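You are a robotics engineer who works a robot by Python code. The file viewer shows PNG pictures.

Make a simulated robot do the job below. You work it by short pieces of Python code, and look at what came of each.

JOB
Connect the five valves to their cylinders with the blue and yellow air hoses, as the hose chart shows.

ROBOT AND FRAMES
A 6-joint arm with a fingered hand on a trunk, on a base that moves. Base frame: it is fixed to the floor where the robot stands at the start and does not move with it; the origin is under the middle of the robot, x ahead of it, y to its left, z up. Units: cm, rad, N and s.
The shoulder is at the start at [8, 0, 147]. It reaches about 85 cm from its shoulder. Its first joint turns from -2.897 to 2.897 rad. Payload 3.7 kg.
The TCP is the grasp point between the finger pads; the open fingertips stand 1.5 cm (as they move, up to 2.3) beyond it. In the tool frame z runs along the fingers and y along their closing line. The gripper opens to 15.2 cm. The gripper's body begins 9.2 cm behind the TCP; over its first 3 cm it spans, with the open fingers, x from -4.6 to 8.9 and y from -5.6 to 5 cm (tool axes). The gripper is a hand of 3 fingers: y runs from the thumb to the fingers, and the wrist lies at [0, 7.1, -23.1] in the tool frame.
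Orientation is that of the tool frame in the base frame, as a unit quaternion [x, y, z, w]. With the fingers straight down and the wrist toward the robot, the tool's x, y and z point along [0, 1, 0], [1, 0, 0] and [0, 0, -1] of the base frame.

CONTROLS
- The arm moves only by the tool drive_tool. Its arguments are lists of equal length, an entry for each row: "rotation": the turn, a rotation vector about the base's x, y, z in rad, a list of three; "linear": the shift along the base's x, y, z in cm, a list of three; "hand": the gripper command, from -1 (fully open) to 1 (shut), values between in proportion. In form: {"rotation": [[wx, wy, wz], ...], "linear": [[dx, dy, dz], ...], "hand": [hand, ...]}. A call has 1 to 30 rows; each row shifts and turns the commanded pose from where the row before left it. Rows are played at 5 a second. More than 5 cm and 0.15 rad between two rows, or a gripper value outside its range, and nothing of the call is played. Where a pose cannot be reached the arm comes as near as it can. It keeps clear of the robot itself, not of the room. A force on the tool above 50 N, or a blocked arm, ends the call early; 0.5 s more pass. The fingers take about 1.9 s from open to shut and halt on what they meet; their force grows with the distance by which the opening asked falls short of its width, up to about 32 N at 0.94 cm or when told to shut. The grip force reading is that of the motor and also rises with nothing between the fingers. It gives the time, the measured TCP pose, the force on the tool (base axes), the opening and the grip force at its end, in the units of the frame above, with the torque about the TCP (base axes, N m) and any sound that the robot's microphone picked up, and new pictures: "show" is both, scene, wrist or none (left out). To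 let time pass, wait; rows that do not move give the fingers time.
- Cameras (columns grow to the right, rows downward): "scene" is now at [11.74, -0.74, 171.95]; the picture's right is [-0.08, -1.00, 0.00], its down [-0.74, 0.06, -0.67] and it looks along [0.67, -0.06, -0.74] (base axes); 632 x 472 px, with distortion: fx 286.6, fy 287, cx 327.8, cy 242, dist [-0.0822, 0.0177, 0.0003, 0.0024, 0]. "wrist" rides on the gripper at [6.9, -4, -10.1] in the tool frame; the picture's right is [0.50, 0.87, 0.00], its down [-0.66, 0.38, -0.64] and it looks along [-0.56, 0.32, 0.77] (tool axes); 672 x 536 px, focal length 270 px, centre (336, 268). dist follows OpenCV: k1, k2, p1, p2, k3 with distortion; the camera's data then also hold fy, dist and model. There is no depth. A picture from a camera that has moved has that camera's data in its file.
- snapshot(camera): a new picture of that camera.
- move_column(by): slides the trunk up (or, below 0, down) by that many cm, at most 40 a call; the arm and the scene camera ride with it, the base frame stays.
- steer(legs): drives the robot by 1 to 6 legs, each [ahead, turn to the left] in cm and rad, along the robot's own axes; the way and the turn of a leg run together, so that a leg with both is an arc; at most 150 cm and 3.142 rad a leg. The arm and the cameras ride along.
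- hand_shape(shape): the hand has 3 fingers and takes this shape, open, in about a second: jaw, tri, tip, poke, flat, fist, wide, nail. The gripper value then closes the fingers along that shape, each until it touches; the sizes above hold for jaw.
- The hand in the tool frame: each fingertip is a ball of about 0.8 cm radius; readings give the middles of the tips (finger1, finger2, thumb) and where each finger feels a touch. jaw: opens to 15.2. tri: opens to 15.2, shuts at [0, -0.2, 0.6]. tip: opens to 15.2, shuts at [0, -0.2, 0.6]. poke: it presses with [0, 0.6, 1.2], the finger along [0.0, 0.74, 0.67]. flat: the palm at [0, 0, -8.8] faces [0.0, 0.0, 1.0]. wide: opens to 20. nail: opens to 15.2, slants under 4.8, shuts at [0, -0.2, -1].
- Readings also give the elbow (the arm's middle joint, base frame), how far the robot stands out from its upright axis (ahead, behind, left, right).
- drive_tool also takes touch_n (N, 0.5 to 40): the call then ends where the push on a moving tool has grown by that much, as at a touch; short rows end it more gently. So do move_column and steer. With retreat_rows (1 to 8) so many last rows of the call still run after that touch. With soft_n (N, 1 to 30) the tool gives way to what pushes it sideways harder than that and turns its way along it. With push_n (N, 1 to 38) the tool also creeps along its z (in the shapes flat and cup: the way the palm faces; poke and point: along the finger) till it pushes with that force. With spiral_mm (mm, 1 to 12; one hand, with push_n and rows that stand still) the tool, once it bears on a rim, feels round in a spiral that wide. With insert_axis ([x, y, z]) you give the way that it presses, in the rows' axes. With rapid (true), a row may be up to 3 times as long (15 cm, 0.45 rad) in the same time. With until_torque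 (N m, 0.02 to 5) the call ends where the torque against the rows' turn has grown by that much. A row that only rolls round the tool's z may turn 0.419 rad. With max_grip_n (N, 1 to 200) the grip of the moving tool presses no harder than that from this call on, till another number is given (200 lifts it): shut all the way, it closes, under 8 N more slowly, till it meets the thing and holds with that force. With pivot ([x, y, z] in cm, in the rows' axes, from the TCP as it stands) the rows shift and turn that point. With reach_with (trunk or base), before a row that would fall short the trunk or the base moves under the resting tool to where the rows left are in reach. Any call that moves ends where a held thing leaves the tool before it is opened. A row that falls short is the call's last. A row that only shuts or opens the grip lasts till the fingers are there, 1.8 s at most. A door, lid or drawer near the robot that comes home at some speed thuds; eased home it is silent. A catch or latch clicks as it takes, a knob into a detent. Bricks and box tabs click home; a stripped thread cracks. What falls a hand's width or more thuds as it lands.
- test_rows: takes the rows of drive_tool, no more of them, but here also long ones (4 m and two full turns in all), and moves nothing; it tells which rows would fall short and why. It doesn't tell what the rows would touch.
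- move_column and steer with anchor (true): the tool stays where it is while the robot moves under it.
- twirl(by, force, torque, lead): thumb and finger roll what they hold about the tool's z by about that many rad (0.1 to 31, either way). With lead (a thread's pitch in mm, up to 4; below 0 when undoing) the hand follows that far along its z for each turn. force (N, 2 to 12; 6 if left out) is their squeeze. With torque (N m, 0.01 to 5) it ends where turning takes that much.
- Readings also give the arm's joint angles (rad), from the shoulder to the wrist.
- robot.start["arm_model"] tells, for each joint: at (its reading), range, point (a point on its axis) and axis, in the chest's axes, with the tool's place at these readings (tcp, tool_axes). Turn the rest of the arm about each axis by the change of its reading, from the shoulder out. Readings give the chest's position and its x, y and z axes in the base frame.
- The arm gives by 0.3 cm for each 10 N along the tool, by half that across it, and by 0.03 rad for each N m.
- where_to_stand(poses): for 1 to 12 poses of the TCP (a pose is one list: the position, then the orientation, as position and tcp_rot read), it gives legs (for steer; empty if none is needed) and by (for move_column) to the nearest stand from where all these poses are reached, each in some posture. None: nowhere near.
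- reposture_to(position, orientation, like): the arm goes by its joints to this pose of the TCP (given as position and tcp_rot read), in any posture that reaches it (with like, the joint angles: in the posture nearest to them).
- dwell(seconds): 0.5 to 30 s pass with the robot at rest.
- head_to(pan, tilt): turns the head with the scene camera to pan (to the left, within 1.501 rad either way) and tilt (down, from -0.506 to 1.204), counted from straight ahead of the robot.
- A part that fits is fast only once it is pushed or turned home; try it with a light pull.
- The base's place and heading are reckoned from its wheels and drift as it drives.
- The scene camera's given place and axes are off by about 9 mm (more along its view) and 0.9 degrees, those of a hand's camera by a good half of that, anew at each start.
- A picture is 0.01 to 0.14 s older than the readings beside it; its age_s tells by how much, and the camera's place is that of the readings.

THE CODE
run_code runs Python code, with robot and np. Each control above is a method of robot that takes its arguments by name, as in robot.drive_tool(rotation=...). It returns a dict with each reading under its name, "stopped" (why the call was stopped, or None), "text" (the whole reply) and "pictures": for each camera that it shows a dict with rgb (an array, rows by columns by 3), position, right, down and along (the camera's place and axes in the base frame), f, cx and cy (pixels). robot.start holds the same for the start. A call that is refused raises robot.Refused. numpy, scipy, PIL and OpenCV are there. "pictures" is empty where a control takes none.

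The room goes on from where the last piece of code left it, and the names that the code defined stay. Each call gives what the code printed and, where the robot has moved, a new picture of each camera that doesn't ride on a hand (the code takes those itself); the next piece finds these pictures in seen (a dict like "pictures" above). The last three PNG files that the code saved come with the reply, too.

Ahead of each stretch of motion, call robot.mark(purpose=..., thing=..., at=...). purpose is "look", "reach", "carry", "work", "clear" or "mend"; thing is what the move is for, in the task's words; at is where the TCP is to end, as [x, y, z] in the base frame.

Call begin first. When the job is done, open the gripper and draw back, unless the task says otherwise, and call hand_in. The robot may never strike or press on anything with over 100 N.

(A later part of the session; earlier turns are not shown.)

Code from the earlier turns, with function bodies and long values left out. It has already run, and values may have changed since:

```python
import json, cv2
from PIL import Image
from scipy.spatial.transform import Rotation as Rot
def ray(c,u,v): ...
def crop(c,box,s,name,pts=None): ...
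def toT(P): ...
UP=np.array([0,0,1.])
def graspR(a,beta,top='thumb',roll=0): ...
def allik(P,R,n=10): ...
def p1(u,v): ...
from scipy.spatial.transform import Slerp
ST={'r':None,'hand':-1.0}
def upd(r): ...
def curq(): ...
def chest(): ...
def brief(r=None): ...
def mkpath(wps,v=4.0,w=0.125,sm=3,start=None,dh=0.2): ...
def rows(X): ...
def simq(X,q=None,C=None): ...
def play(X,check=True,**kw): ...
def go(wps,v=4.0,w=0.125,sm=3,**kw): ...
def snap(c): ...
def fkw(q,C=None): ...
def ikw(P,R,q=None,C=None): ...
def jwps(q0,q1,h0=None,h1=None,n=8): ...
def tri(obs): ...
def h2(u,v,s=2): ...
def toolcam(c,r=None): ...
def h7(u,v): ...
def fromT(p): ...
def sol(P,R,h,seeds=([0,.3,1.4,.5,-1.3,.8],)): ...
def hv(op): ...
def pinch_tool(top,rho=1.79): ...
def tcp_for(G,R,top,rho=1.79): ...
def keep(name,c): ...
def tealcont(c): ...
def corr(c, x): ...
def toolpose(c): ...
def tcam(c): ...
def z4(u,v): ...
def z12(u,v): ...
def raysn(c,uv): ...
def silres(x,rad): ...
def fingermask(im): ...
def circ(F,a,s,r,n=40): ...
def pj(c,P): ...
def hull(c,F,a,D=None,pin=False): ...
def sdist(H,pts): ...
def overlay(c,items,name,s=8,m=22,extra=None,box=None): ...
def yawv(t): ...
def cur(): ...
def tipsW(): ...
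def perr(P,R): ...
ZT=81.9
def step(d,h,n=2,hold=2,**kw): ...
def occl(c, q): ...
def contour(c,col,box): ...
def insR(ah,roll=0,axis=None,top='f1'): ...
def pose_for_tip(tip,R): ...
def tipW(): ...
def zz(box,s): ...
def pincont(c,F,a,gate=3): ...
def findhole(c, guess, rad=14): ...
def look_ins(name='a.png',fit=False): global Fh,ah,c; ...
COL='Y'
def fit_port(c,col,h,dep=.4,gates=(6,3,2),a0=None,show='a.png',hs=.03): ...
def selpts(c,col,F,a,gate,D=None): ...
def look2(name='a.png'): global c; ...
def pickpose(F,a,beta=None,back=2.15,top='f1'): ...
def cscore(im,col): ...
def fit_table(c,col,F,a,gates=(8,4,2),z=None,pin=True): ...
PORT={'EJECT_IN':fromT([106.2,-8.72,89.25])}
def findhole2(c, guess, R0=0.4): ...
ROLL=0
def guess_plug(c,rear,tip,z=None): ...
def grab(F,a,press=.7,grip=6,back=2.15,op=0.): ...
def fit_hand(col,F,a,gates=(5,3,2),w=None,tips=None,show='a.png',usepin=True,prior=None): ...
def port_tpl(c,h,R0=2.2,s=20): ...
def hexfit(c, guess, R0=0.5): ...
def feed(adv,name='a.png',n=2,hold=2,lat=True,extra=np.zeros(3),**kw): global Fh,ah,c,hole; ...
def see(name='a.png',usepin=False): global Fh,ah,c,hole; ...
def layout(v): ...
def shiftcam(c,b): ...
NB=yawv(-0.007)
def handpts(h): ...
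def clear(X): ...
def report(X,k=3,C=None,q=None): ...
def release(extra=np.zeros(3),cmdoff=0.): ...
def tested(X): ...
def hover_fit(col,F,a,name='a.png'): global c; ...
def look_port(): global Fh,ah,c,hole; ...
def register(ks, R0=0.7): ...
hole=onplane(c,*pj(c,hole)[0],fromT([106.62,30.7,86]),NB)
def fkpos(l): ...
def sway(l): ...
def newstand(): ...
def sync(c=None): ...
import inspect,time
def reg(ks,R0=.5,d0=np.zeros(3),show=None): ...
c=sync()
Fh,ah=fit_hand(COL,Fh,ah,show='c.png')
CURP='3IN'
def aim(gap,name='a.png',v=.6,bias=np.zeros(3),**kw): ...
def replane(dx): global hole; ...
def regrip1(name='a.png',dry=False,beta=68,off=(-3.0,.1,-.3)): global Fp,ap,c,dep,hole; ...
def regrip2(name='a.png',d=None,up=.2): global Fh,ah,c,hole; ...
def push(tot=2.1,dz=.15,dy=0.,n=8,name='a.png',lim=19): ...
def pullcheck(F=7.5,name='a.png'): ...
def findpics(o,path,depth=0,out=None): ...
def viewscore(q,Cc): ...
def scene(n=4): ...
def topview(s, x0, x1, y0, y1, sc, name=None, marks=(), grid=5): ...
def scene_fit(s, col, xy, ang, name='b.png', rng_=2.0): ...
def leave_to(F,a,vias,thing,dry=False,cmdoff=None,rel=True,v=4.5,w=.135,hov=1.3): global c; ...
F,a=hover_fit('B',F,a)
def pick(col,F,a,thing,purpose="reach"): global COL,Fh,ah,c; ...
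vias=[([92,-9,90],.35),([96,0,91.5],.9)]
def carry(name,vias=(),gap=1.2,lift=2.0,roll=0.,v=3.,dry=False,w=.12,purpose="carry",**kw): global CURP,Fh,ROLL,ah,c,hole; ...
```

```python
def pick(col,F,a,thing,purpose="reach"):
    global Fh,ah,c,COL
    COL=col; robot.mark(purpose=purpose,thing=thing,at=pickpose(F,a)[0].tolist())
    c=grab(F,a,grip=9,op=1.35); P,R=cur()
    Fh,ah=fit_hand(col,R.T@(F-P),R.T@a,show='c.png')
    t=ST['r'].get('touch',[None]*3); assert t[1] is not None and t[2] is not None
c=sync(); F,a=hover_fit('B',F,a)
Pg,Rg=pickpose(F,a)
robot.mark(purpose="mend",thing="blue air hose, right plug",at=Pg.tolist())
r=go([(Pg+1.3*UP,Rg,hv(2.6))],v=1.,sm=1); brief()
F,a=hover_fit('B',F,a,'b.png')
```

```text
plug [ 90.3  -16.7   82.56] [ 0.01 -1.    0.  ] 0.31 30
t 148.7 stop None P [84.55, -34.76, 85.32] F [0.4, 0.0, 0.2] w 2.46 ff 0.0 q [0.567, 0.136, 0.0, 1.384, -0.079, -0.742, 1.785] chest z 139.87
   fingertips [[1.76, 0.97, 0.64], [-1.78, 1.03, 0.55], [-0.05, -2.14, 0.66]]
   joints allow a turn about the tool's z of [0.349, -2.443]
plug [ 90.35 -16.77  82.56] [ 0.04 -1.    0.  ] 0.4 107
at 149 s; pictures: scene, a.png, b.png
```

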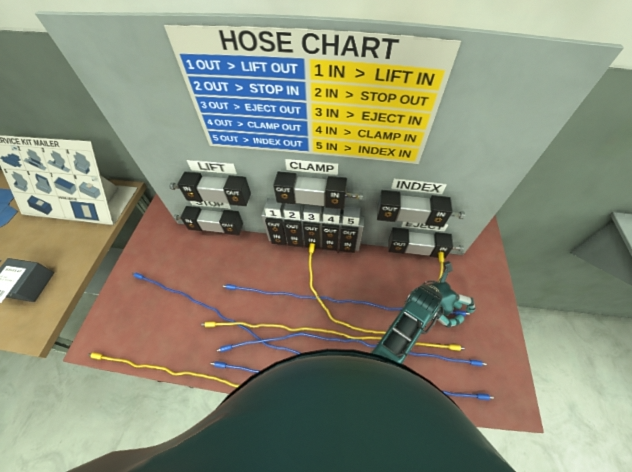

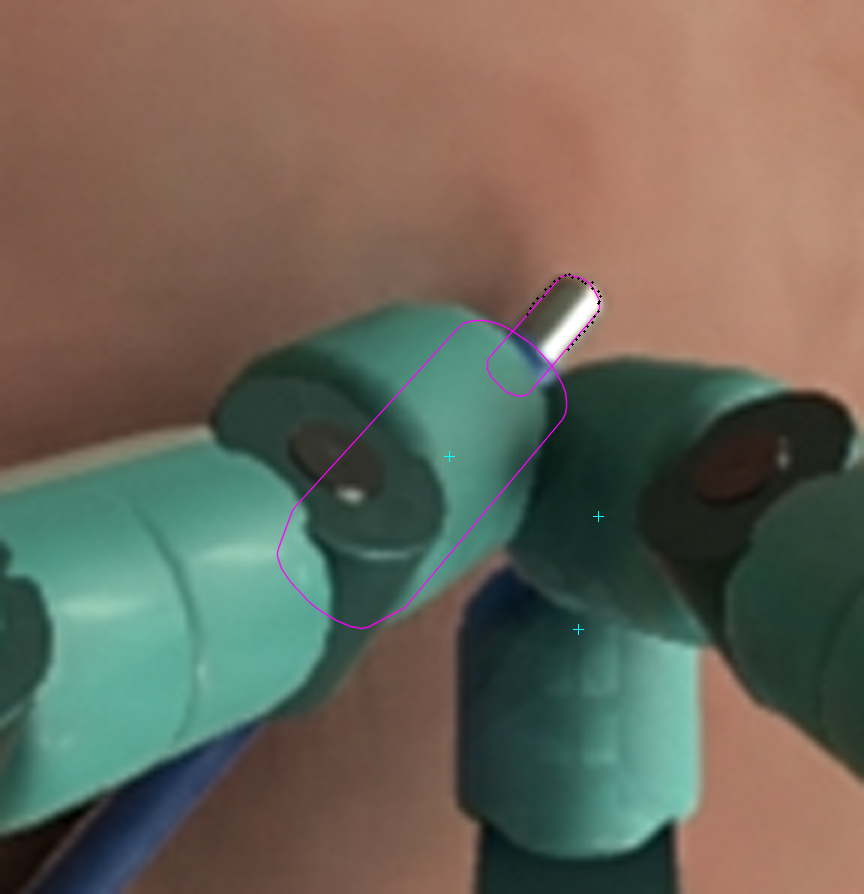

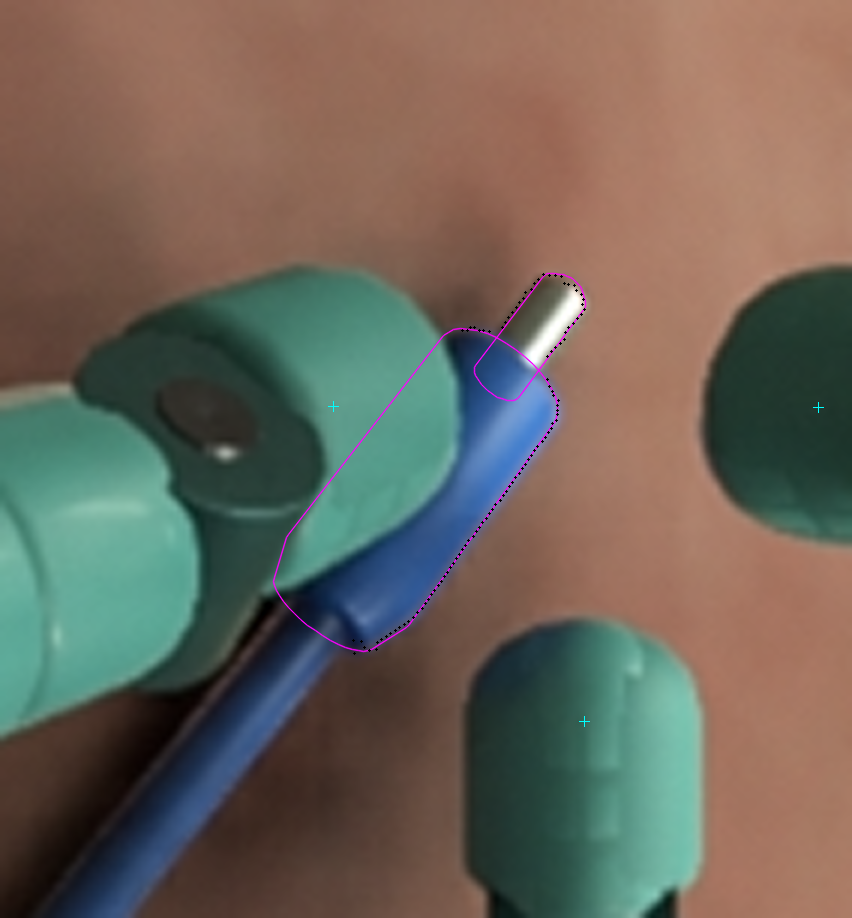

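```python
pick('B',F,a,'blue air hose, right plug','mend')
```

```text
t 150.8 stop None P [84.53, -34.89, 83.82] F [-0.3, 1.0, 7.5] w 1.7 ff 8.0 q [0.578, 0.145, 0.0, 1.307, -0.049, -0.67, 1.735] chest z 139.99
   mean force [-0.2, 1.11, 7.58]
   fingertips [[0.39, 0.28, 0.04], [-1.06, 0.7, 0.41], [0.07, -1.53, 0.59]]
   touch [[0.12, 0.05, 0.92], [-0.9, 0.12, 0.46], [-0.36, -1.12, 0.73]]
   joints allow a turn about the tool's z of [0.349, -2.269]
tips [[90.35, -14.99, 84.18], [89.26, -14.72, 83.11], [91.75, -14.69, 82.9]]
inhand F [0.24 0.1  2.27] a [0.49 0.31 0.82] beta 54.7 lat -1.5 d [1.47 1.28 1.29] back [1.69 1.97 1.96] n 36 33 rms 0.32
at 151 s; pictures: scene, c.png
```

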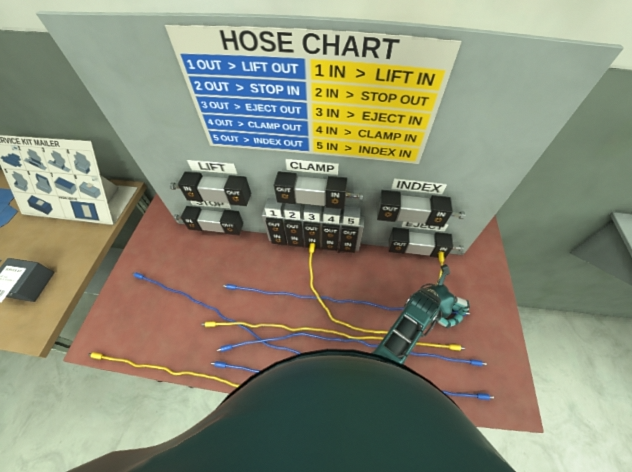

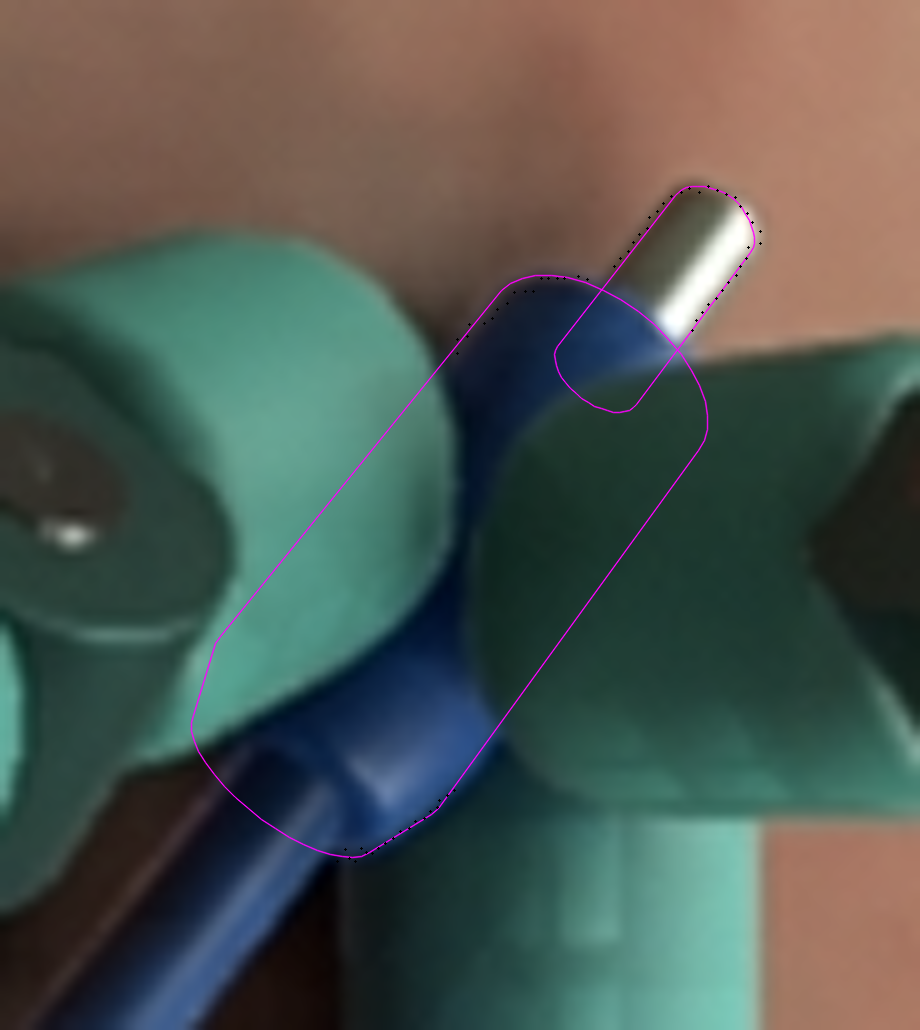

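```python
carry('EJECT_OUT',vias)
Image.fromarray(sync()['rgb']).save('b.png')
```

```text
STOPPED stopped in row 12: the held thing left the tool; the commanded pose is now the measured one
t 153.6 stop stopped in row 12: the held thing left the tool; the commanded pose is now the measured one P [89.27, -27.31, 90.4] F [-0.7, -0.6, 0.1] w 1.42 ff 0.1 q [0.747, -0.024, 0.0, 1.758, 0.632, -1.25, 0.696] chest z 140.02
   fingertips [[1.34, 0.72, 0.58], [-1.25, 0.65, 0.58], [0.12, -1.5, 0.55]]
   joints allow a turn about the tool's z of [1.571, -4.189]
   stopped in row 12 the held thing left the tool; the commanded pose is now the measured one
at 154 s; pictures: scene, b.png
```

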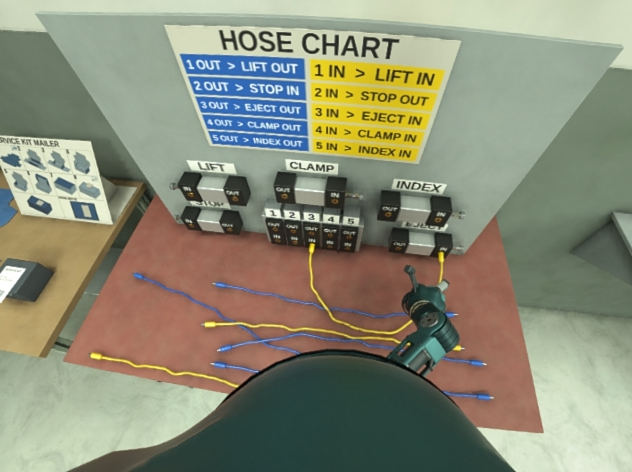

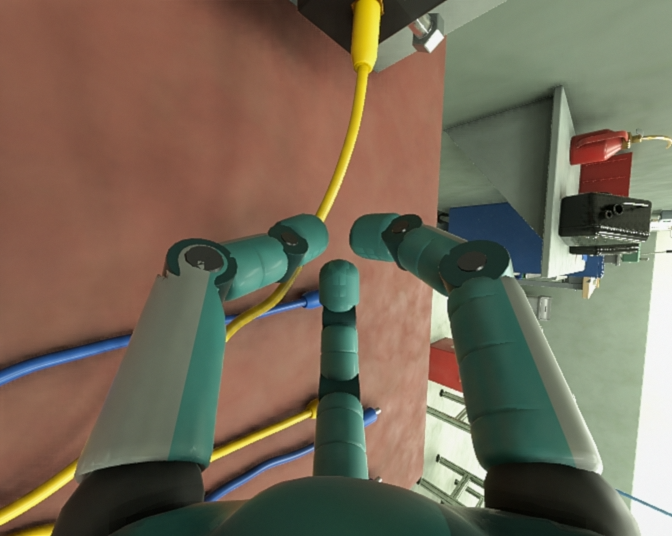

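```python
s=scene(); topview(s,58,112,-36,98,11,'a.png')
c=sync(); topview(c,70,108,-32,12,20,'b.png')
```

```text
at 154 s; pictures: a.png, b.png
```

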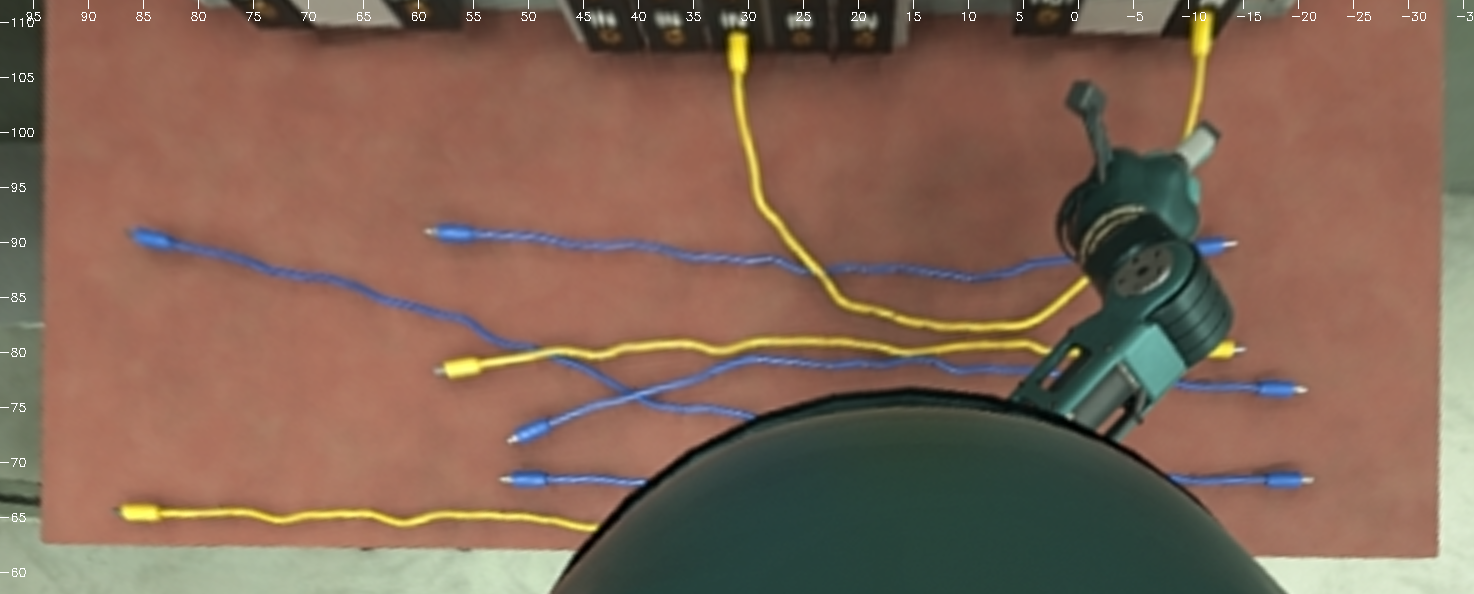

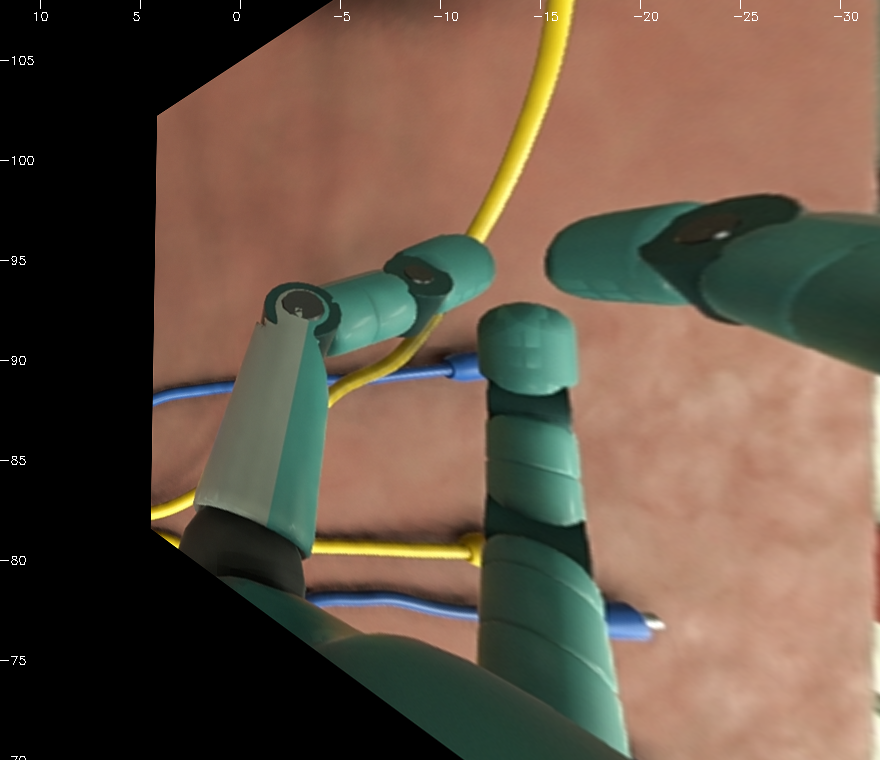

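```python
def ridge(cam,col,p0,p1,n,half=12):
    # centre of the coloured strand across a pixel polyline
    im=cv2.GaussianBlur(cam['rgb'].astype(np.float32),(0,0),.6); f=((im[...,0]+im[...,1])/2-im[...,2]) if col=='Y' else im[...,2]-im[...,0]
    return f
im=c['rgb'].astype(int); m=(cscore(c['rgb'],'Y')>1.3)
pts=[]
for v in list(range(72,216,12)):
    us=np.where(m[v,300:400])[0]+300
    if len(us): pts.append((us.mean(),v))
for u in range(232,290,10):
    vs=np.where(m[275:345,u])[0]+275
    if len(vs): pts.append((u,vs.mean()))
fs=ridge(s,'Y',0,0,0)
for u,v in pts:
    r_=ray(c,u,v); o=np.array(c['position']); zs=np.arange(82,90,.05); P_=o+r_[None]*((zs-o[2])/r_[2])[:,None]
    uv=pj(s,P_).astype(np.float32); sc_=cv2.remap(fs,uv[:,0][None],uv[:,1][None],cv2.INTER_LINEAR)[0]
    k=sc_.argmax(); wid=m[int(v),int(u)-15:int(u)+15].sum()
    print((round(u,1),round(v,1)),toT(P_[k]).round(1),sc_[k].round(0),'wpx',wid,'dist',np.linalg.norm(P_[k]-o).round(1))
crop(c,(150,0,480,400),3,'a.png',pts); crop(s,(280,220,500,370),6,'b.png')
import importlib
print([ (n,importlib.util.find_spec(n) is not None) for n in ('numba','jax','torch','matplotlib')])
```

```text
(np.float64(363.5), 72) [102.4  -8.2  89.7] 119.0 wpx 12 dist 16.8
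(np.float64(361.5), 84) [101.9  -8.2  89.6] 104.0 wpx 10 dist 16.6
(np.float64(360.0), 96) [101.3  -8.1  89.6] 101.0 wpx 9 dist 16.2
(np.float64(358.0), 108) [100.7  -8.1  89.5] 102.0 wpx 9 dist 16.0
(np.float64(355.5), 120) [100.1  -8.1  89.4] 106.0 wpx 10 dist 15.7
(np.float64(352.5), 132) [99.6 -8.1 89.2] 111.0 wpx 10 dist 15.6
(np.float64(349.5), 144) [99.1 -8.1 89. ] 108.0 wpx 10 dist 15.6
(np.float64(345.5), 156) [98.3 -7.7 89.1] 103.0 wpx 10 dist 15.0
(np.float64(341.5), 168) [97.8 -7.8 88.8] 105.0 wpx 10 dist 15.0
(np.float64(336.5), 180) [97.1 -7.5 88.8] 86.0 wpx 10 dist 14.6
(np.float64(331.5), 192) [96.4 -7.  88.9] 56.0 wpx 10 dist 14.1
(np.float64(326.5), 204) [ 97.4 -12.8  82.1] 43.0 wpx 10 dist 23.1
(232, np.float64(329.0)) [90.1 -2.3 88.4] 19.0 wpx 11 dist 11.9
(242, np.float64(320.5)) [90.3 -2.8 88. ] 17.0 wpx 15 dist 12.4
(252, np.float64(314.0)) [90.5 -3.4 87.8] 14.0 wpx 15 dist 12.8
(262, np.float64(308.0)) [90.7 -3.8 88. ] 9.0 wpx 16 dist 12.8
(272, np.float64(301.5)) [89.7 -8.  82. ] 3.0 wpx 12 dist 20.1
(282, np.float64(292.0)) [90.4 -8.7 82. ] -3.0 wpx 9 dist 20.4
[('numba', False), ('jax', False), ('torch', False), ('matplotlib', False)]
at 154 s; pictures: a.png, b.png
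```

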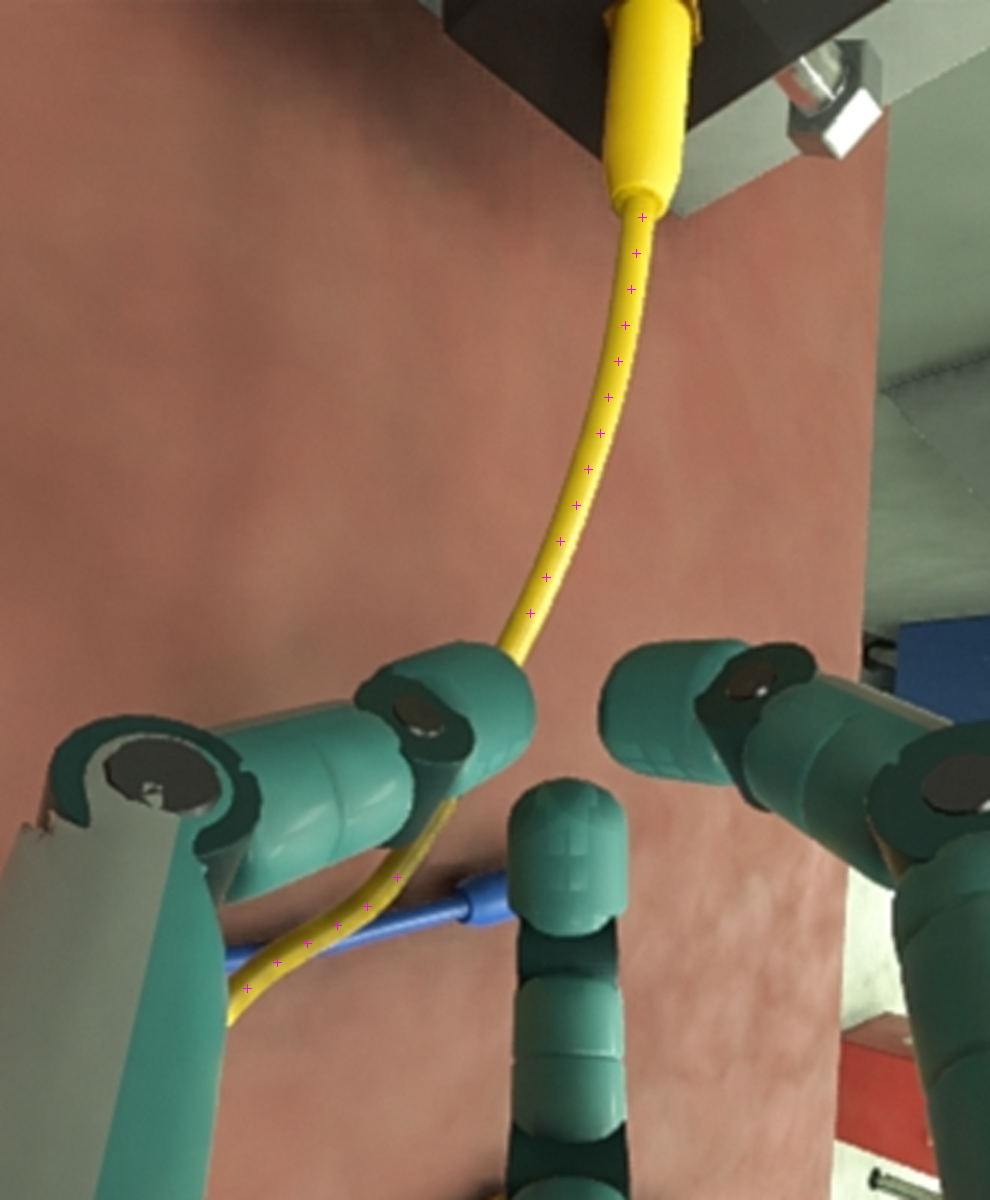

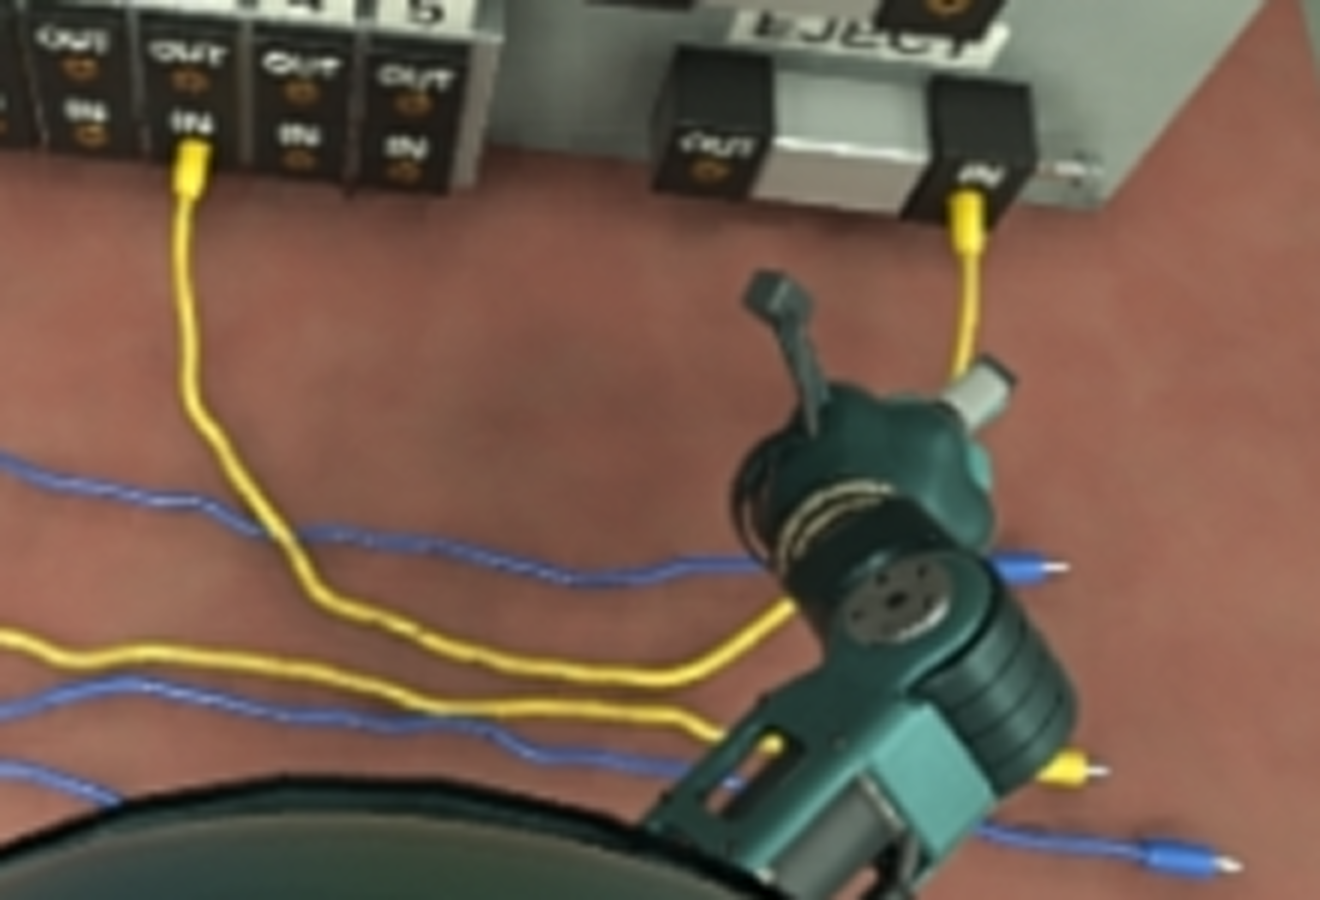

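```python
import scipy.linalg as sla, copy
NN=26; EL=71.4/25; EIW=3500.; MU=.6; KS=3000.; KC=600.
def seg_seg(p1,q1,p2,q2):
    d1=q1-p1; d2=q2-p2; r=p1-p2
    a_=(d1*d1).sum(1); e_=(d2*d2).sum(1); f_=(d2*r).sum(1); c_=(d1*r).sum(1); b_=(d1*d2).sum(1); den=a_*e_-b_*b_
    s_=np.where(den>1e-6,np.clip((b_*f_-c_*e_)/np.maximum(den,1e-6),0,1),.5); t_=np.clip((b_*s_+f_)/e_,0,1); s_=np.clip((b_*t_-c_)/a_,0,1)
    return s_,t_,(p1+d1*s_[:,None])-(p2+d2*t_[:,None])
class Rods:
    def __init__(S,hoses):
        S.names=list(hoses); S.x=np.vstack([hoses[k] for k in S.names]).astype(float); S.fix={}; S.build()
    def build(S):
        H=len(S.names); n=H*NN; S.n=n
        S.e=np.array([h*NN+i for h in range(H) for i in range(NN-1)])
        S.rad=np.tile(np.r_[.65,np.full(NN-3,.31),.65],H); S.nr=np.tile(np.r_[.65,.6,np.full(NN-4,.31),.6,.65],H)
        S.wt=np.tile(np.r_[EL*1.6,EL*2,np.full(NN-4,EL),EL*2,EL*1.6],H)
        D=np.zeros((NN-2,NN))
        for i in range(NN-2): D[i,i:i+3]=np.array([1,-2,1])*np.sqrt(2 if i in(0,NN-3) else 1)
        S.B=np.kron(np.eye(H),D.T@D*EIW/EL**3); S.B3=np.kron(S.B,np.eye(3))
        I,J=np.triu_indices(len(S.e),1); k=(np.abs(S.e[I]-S.e[J])>3)|(S.e[I]//NN!=S.e[J]//NN); S.I,S.J=I[k],J[k]
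    def end(S,nm):
        h=S.names.index(nm[:2]); return (h*NN,h*NN+1) if nm[2]=='L' else (h*NN+NN-1,h*NN+NN-2)
    def pose(S,nm):
        i,j=S.end(nm); a=S.x[i]-S.x[j]; return S.x[i].copy(),a/np.linalg.norm(a)
    def near(S,x):
        m=(x[S.e]+x[S.e+1])/2; k=((m[S.I]-m[S.J])**2).sum(1)<(EL+2.2)**2; return S.I[k],S.J[k]
    def cont(S,x,I,J):
        a,b=S.e[I],S.e[J]; s_,t_,d=seg_seg(x[a],x[a+1],x[b],x[b+1]); L_=np.linalg.norm(d,axis=1)+1e-9; pen=S.rad[I]+S.rad[J]+.05-L_; k=pen>0
        return np.c_[a,a+1,b,b+1][k],np.c_[1-s_,s_,t_-1,-t_][k],d[k]/L_[k,None],pen[k]
    def tpen(S,x): return np.maximum(ZT+S.nr-x[:,2],0)*((x[:,0]>61.3)&(x[:,1]>-33.3)&(x[:,1]<94.5))
    def en(S,x,x0,fr,IJ,pin,hess=True):
        n=S.n; g=S.B@x; E=.5*(x*g).sum()+(S.wt*x[:,2]).sum(); g[:,2]+=S.wt
        Hb=[]
        def add(idx,wts,M):
            if hess and len(idx): Hb.append((idx,wts,M))
        d=x[S.e+1]-x[S.e]; L_=np.linalg.norm(d,axis=1); t=d/L_[:,None]; T_=KS*(L_-EL); E+=.5*(T_*(L_-EL)).sum()
        np.add.at(g,S.e+1,T_[:,None]*t); np.add.at(g,S.e,-T_[:,None]*t)
        tt=t[:,:,None]*t[:,None]; add(np.c_[S.e,S.e+1],np.tile([-1.,1],(len(t),1)),KS*tt+(np.maximum(T_,0)/L_)[:,None,None]*(np.eye(3)-tt))
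        p_=S.tpen(x); E+=.5*KC*(p_**2).sum(); g[:,2]-=KC*p_; Md=np.zeros((n,3,3)); Md[:,2,2]=KC*(p_>0)
        b_=np.maximum(x[:,0]-106.9,0); E+=.5*KC*(b_**2).sum(); g[:,0]+=KC*b_; Md[:,0,0]+=KC*(b_>0)
        u=(x-x0)*[1,1,0]; un=np.sqrt((u*u).sum(1)+.03**2); E+=(fr[0]*un).sum(); g+=(fr[0]/un)[:,None]*u; Md+=(fr[0]/un)[:,None,None]*np.diag([1.,1,0])
        E+=.5*.15*((x-x0)**2).sum(); g+=.15*(x-x0); Md+=.15*np.eye(3); add(np.arange(n)[:,None],np.ones((n,1)),Md)
        idx,wts,nr,pen=S.cont(x,*IJ); E+=.5*KC*(pen**2).sum()
        np.add.at(g,idx,-KC*pen[:,None,None]*wts[:,:,None]*nr[:,None]); add(idx,wts,KC*nr[:,:,None]*nr[:,None])
        idx,wts,nr,lam=fr[1]
        if len(idx):
            Pm=np.eye(3)-nr[:,:,None]*nr[:,None]; u=np.einsum('kij,kj->ki',Pm,((x-x0)[idx]*wts[:,:,None]).sum(1)); un=np.sqrt((u*u).sum(1)+.03**2)
            E+=(lam*un).sum(); np.add.at(g,idx,wts[:,:,None]*((lam/un)[:,None]*u)[:,None]); add(idx,wts,(lam/un)[:,None,None]*Pm)
        if pin is not None:
            (i,j),tg=pin; u=.3*x[i]+.7*x[j]-tg; E+=.5*KC*u@u; g[i]+=.3*KC*u; g[j]+=.7*KC*u; add(np.array([[i,j]]),np.array([[.3,.7]]),KC*np.eye(3)[None])
        if not hess: return E,g
        Hm=S.B3.copy().ravel(); ar=np.arange(3)
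        for idx,wts,M in Hb:
            V=(wts[:,:,None,None,None]*wts[:,None,:,None,None]*M[:,None,None])
            K_=((idx[:,:,None,None,None]*3+ar[:,None])*3*n+idx[:,None,:,None,None]*3+ar[None,:])
            np.add.at(Hm,K_.ravel(),V.ravel())
        return E,g,Hm.reshape(3*n,3*n)
    def step(S,pin=None,it=6):
        x0=S.x.copy(); x=x0.copy(); IJ=S.near(x0); idx,wts,nr,pen=S.cont(x0,*IJ); fr=(MU*KC*S.tpen(x0),(idx,wts,nr,MU*KC*pen))
        if hasattr(S,'fr0'): fr=(.5*fr[0]+.5*S.fr0,fr[1])
        S.fr0=fr[0]
        free=np.ones(S.n,bool)
        for i,p_ in S.fix.items(): x[i]=p_; free[i]=False
        f3=np.repeat(free,3)
        for k in range(it):
            E,g,Hm=S.en(x,x0,fr,IJ,pin); dx=np.zeros(3*S.n)
            dx[f3]=-sla.cho_solve(sla.cho_factor(Hm[np.ix_(f3,f3)],check_finite=False,overwrite_a=True),g.ravel()[f3],check_finite=False); dx=dx.reshape(-1,3)
            m=np.abs(dx).max(); al=min(1,.25/max(m,1e-9))
            for _ in range(6):
                if S.en(x+al*dx,x0,fr,IJ,pin,False)[0]<E: break
                al*=.4
            x=x+al*dx
            if m<.01: break
        S.x=x; S.g=S.en(x,x0,fr,IJ,pin,False)[1]
    def clamp(S,nm,Ft,a):
        i,j=S.end(nm); S.fix[i]=np.array(Ft,float); S.fix[j]=np.array(Ft)-EL*np.array(a)
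    def unclamp(S,nm):
        for i in S.end(nm): S.fix.pop(i,None)
    def load(S,nm):
        i,j=S.end(nm); G=.3*S.x[i]+.7*S.x[j]; f=-(S.g[i]+S.g[j]); M=-np.cross(S.x[i]-G,S.g[i])-np.cross(S.x[j]-G,S.g[j])
        a=S.pose(nm)[1]; l=np.cross(UP,a); l/=np.linalg.norm(l); u=np.cross(a,l)
        return np.array([f@a,f@l,f@u,-M@l,M@u])   # axial(+ forward), left, up, nose-up moment, yaw-left moment
    def draw(S,name=None,tr=None,sc=9):
        im=np.full((56*sc+32*sc,136*sc,3),(150,100,90),np.uint8); f=lambda p_:(int((98-p_[1])*sc),int((112-p_[0])*sc)); f2=lambda p_:(int((98-p_[1])*sc),int(56*sc+(112-p_[2])*sc))
        im[56*sc:]=200; cv2.line(im,f([61.3,98]),f([61.3,-38]),(0,0,0),1); cv2.line(im,f([112,-33.3]),f([58,-33.3]),(0,0,0),1); cv2.line(im,f2([0,98,ZT]),f2([0,-38,ZT]),(0,0,0),1)
        for k in np.argsort(S.x[S.e,2]+S.x[S.e+1,2]):
            i=S.e[k]; nm=S.names[i//NN]; sh=int(nm[1])*25; col=(255,230-sh,0) if nm[0]=='Y' else (20+sh//2,40+sh*2,255)
            for ff in (f,f2): cv2.line(im,ff(S.x[i]),ff(S.x[i+1]),(0,0,0),int(S.rad[k]*2*sc)+2,cv2.LINE_AA); cv2.line(im,ff(S.x[i]),ff(S.x[i+1]),col,int(S.rad[k]*2*sc),cv2.LINE_AA)
        for y in range(-30,95,10): cv2.putText(im,str(y),(int((98-y)*sc)-8,12),0,.4,(255,255,255),1)
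        for x_ in range(60,112,10): cv2.putText(im,str(x_),(2,int((112-x_)*sc)+4),0,.4,(255,255,255),1)
        if tr is not None:
            for ff in (f,f2): cv2.polylines(im,[np.array([ff(p_) for p_ in tr],np.int32)],False,(255,255,255),1)
        if name: Image.fromarray(im).save(name)
        return im
def polyl(pts):
    pts=np.array([list(p_)+[ZT+.35]*(3-len(p_)) for p_ in pts],float); s_=np.r_[0,np.cumsum(np.linalg.norm(np.diff(pts,axis=0),axis=1))]
    from scipy.interpolate import CubicSpline
    cs=CubicSpline(s_,pts,bc_type='natural')(np.linspace(0,s_[-1],400)); s2=np.r_[0,np.cumsum(np.linalg.norm(np.diff(cs,axis=0),axis=1))]
    o=np.array([np.interp(np.linspace(0,s2[-1],NN),s2,cs[:,i]) for i in range(3)]).T; o[:,2]=np.maximum(o[:,2],ZT+.31); o[[0,1,-2,-1],2]=np.maximum(o[[0,1,-2,-1],2],ZT+.62); return o
W0_=dict(Y1=polyl([(106.5,30.8,86),(101,30.5,85.8),(92,28,84.5),(84.5,21,83.5),(82,10,83.2),(84,1,84),(89,-4.5,85.5),(97,-7.6,88.4),(106.2,-8.7,89.25)]),
 B1=polyl([(90.9,58),(87.5,22),(89.8,-13.2)]),Y2=polyl([(78.4,57.3),(79.5,48,83.1),(80.7,22),(80.3,-14)]),B2=polyl([(72.3,50.6),(76,41,83.1),(79,25),(76.7,-19.6)]),
 B3=polyl([(90.8,86),(80,50),(76,38),(70.5,18)]),B4=polyl([(68.4,51.3),(68.3,-20.1)]),Y3=polyl([(65.3,86.8),(63.5,15.5)]))
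S=Rods(W0_); TP=lambda k:toT(PORT[k]); XB=toT(NB)
S.clamp('Y1L',TP('3IN'),XB); S.clamp('Y1R',TP('EJECT_IN'),XB)
t0=time.time()
for i in range(25): S.step()
print(time.time()-t0,S.load('Y1L').round(0),S.load('Y1R').round(0)); print(S.x[:NN].round(1)[::2].tolist())
S.draw('a.png')
crop(s,(120,220,520,420),3,'b.png',pj(s,np.array([fromT(p_) for p_ in S.x[:NN]])))
crop(c,(0,0,480,536),2,'c.png',pj(c,np.array([fromT(p_) for p_ in S.x[10:NN]])))
```

```text
1.081834316253662 [  0.   2. -28. 170. 137.] [  -0.   -2.  -31.  229. -122.]
[[106.5, 30.8, 86.0], [100.8, 30.7, 85.8], [95.3, 29.4, 84.8], [90.5, 26.7, 83.6], [86.5, 22.8, 82.7], [83.7, 17.8, 82.2], [82.5, 12.2, 82.2], [83.0, 6.6, 82.4], [85.0, 1.3, 83.2], [88.3, -3.1, 84.7], [92.7, -6.2, 86.6], [97.8, -8.1, 88.4], [103.3, -8.7, 89.2]]
at 154 s; pictures: a.png, b.png, c.png
```

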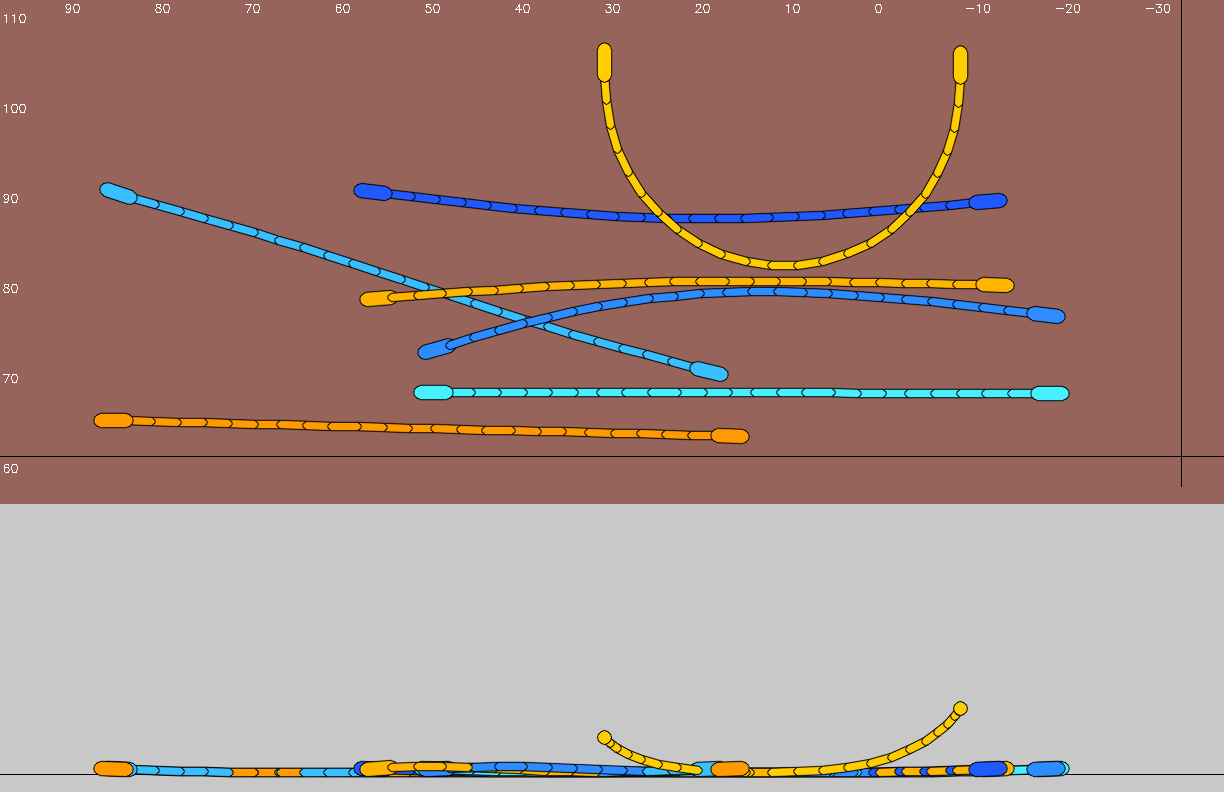

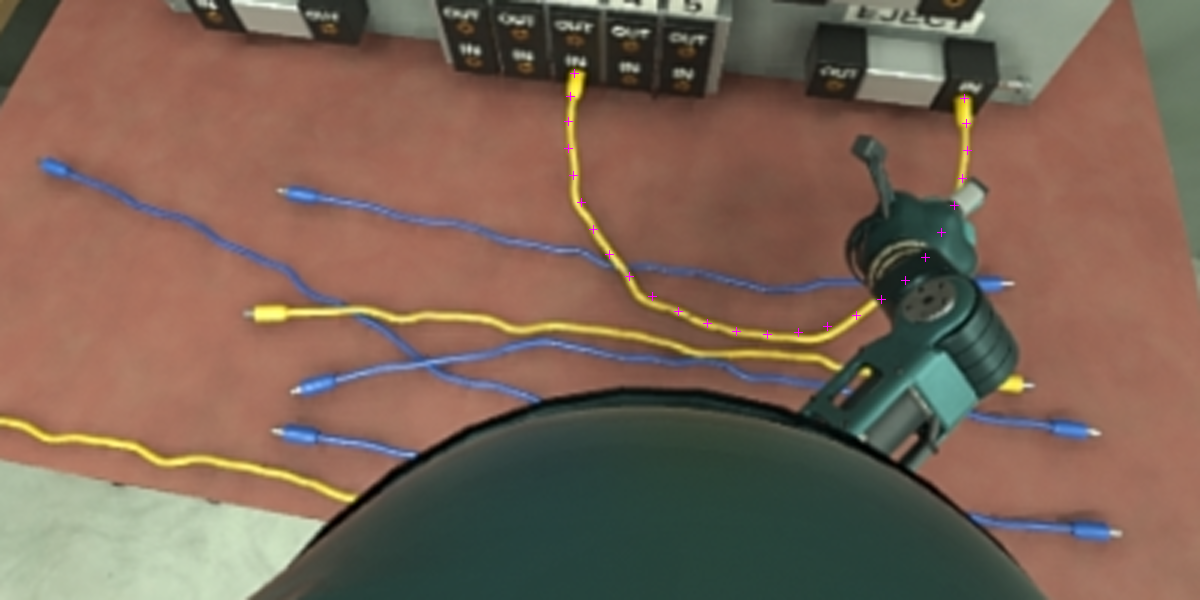

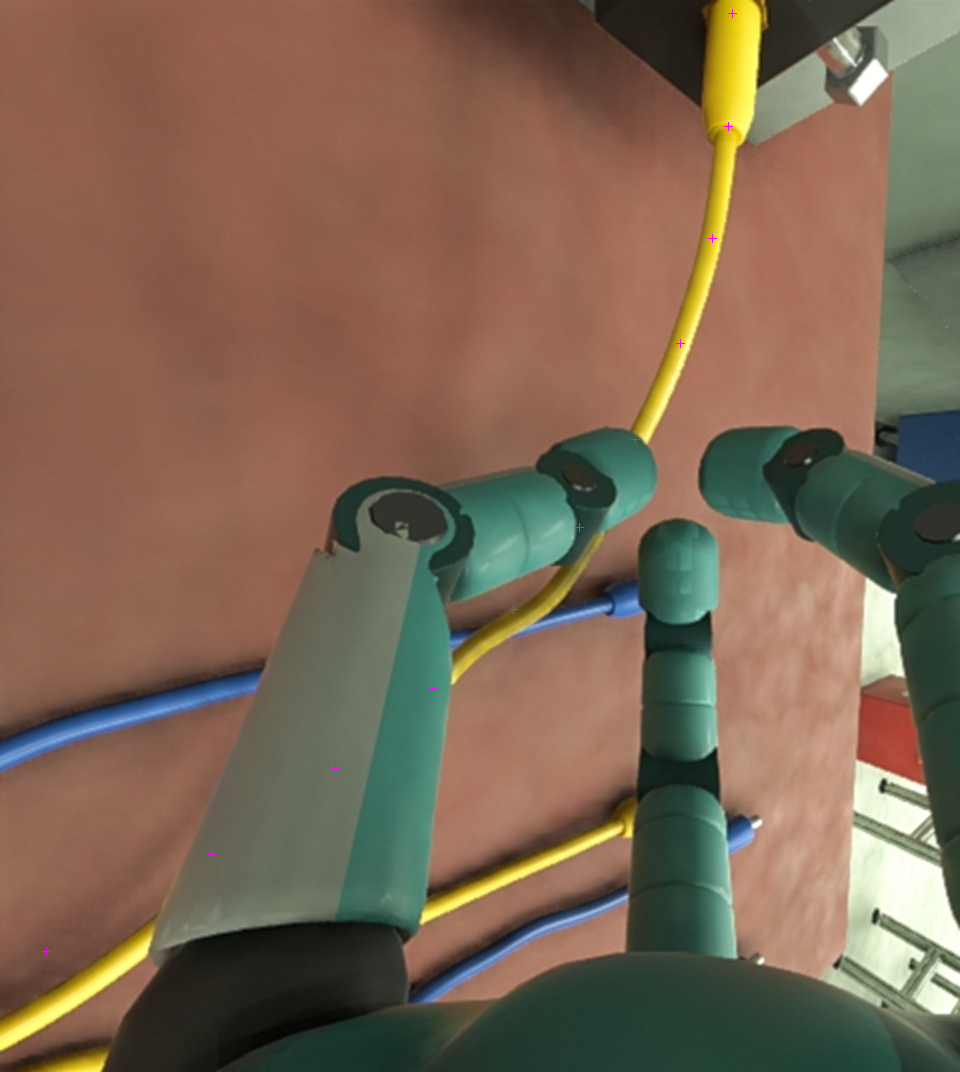

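```python
def av(yaw,pit): y,p_=np.radians([yaw,pit]); return np.array([np.cos(y)*np.cos(p_),np.sin(y)*np.cos(p_),np.sin(p_)])
def ang(a): return np.degrees([np.arctan2(a[1],a[0]),np.arcsin(a[2])])
def simcarry(S,nm,wps,free=False,ds=.3,every=10,verbose=True):
    # wps: (x,y,z of the pinch point, yaw, pitch)
    F_,a_=S.pose(nm); w0=np.r_[F_-2.0*a_,ang(a_)]; W=np.array([w0]+[list(w)+[0]*(5-len(w)) for w in wps],float)
    d=np.diff(W,axis=0); s_=np.r_[0,np.cumsum(np.maximum(np.linalg.norm(d[:,:3],axis=1),0 if free else np.linalg.norm(d[:,3:],axis=1)*.2)+1e-6)]
    t=np.linspace(0,s_[-1],int(s_[-1]/ds)+2)[1:]; Wi=np.array([np.interp(t,s_,W[:,i]) for i in range(5)]).T; out=[]
    for w in Wi:
        if free: S.unclamp(nm); S.step(pin=(S.end(nm),w[:3])); out.append(np.r_[w[:3],ang(S.pose(nm)[1]),np.zeros(5)])
        else: a_=av(*w[3:]); S.clamp(nm,w[:3]+2.0*a_,a_); S.step(); out.append(np.r_[w,S.load(nm)])
    out=np.array(out)
    if verbose:
        k=np.ones(5)/5; sm=np.c_[out[:,:5],np.array([np.convolve(np.r_[out[0,i],out[0,i],out[:,i],out[-1,i],out[-1,i]],k,'valid') for i in range(5,10)]).T]
        print('   x    y    z  yaw pit | axial left up  Mnose Myaw'); print(np.r_[sm[::every],sm[-1:]].round(0).astype(int))
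    return out
def portw(k,gap=0.,pit=0.): return np.r_[TP(k)-(gap+3.3)*av(-.4,pit),-.4,pit]
def plug_in(S,nm,k):
    simcarry(S,nm,[portw(k,-1.3)],verbose=False)
    for i in range(5): S.step()
SW=copy.deepcopy(S)
t0=time.time()
S=copy.deepcopy(SW); o=simcarry(S,'B1R',[(89.7,-11.2,84.4,-88,0),(92,-9,88.8,-58,0),(93.3,-6,89.4,-38,0)],every=5); S.draw('a.png',o[:,:3])
S=copy.deepcopy(SW); o=simcarry(S,'B1R',[(89.7,-11.2,84.4),(86,-11.5,85.5),(70,-10,87),(70,-8,94),(85,-6,96),(97,1,93),portw('EJECT_OUT',1.2)[:3]],free=True); S.draw('b.png',o[:,:3])
print(time.time()-t0)
```

```text
x    y    z  yaw pit | axial left up  Mnose Myaw
[[  90  -11   83  -85    1   -6   -7  -22   59   20]
 [  90  -11   84  -88    0   -7   -3  -27  124   27]
 [  90  -11   85  -81    0   28   -2  -29  175   -6]
 [  91  -10   86  -74    0   33   -3  -38  250  -32]
 [  91  -10   88  -66    0   24   -3  -50  321  -64]
 [  92   -9   89  -59    0   20   -1  -60  385 -106]
 [  92   -8   89  -51    0   49   -8  -57  410  -86]
 [  93   -7   89  -44    0   46  -21  -56  416  -35]
 [  93   -6   89  -38    0   37  -32  -54  418  -19]]
   x    y    z  yaw pit | axial left up  Mnose Myaw
[[  90  -11   83  -85    4    0    0    0    0    0]
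 [  88  -11   85  -89   12    0    0    0    0    0]
 [  85  -11   86  -96   14    0    0    0    0    0]
 [  83  -11   86 -104   16    0    0    0    0    0]
 [  80  -11   86 -110   17    0    0    0    0    0]
 [  77  -11   86 -116   18    0    0    0    0    0]
 [  74  -10   87 -121   18    0    0    0    0    0]
 [  71  -10   87 -127   16    0    0    0    0    0]
 [  70   -9   89 -129   25    0    0    0    0    0]
 [  70   -9   92 -128   33    0    0    0    0    0]
 [  71   -8   94 -127   43    0    0    0    0    0]
 [  74   -7   95 -124   58    0    0    0    0    0]
 [  77   -7   95 -109   69    0    0    0    0    0]
 [  80   -7   95  -79   73    0    0    0    0    0]
 [  83   -6   96  -52   71    0    0    0    0    0]
 [  86   -6   96  -33   67    0    0    0    0    0]
 [  88   -4   95   -6   62    0    0    0    0    0]
 [  91   -3   95    6   55    0    0    0    0    0]
 [  93   -1   94   12   49    0    0    0    0    0]
 [  96    0   93   11   39    0    0    0    0    0]
 [  98    2   92   12   32    0    0    0    0    0]
 [ 100    3   91   13   25    0    0    0    0    0]
 [ 102    4   89   14   21    0    0    0    0    0]]
14.614003896713257
at 154 s; pictures: a.png, b.png
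```

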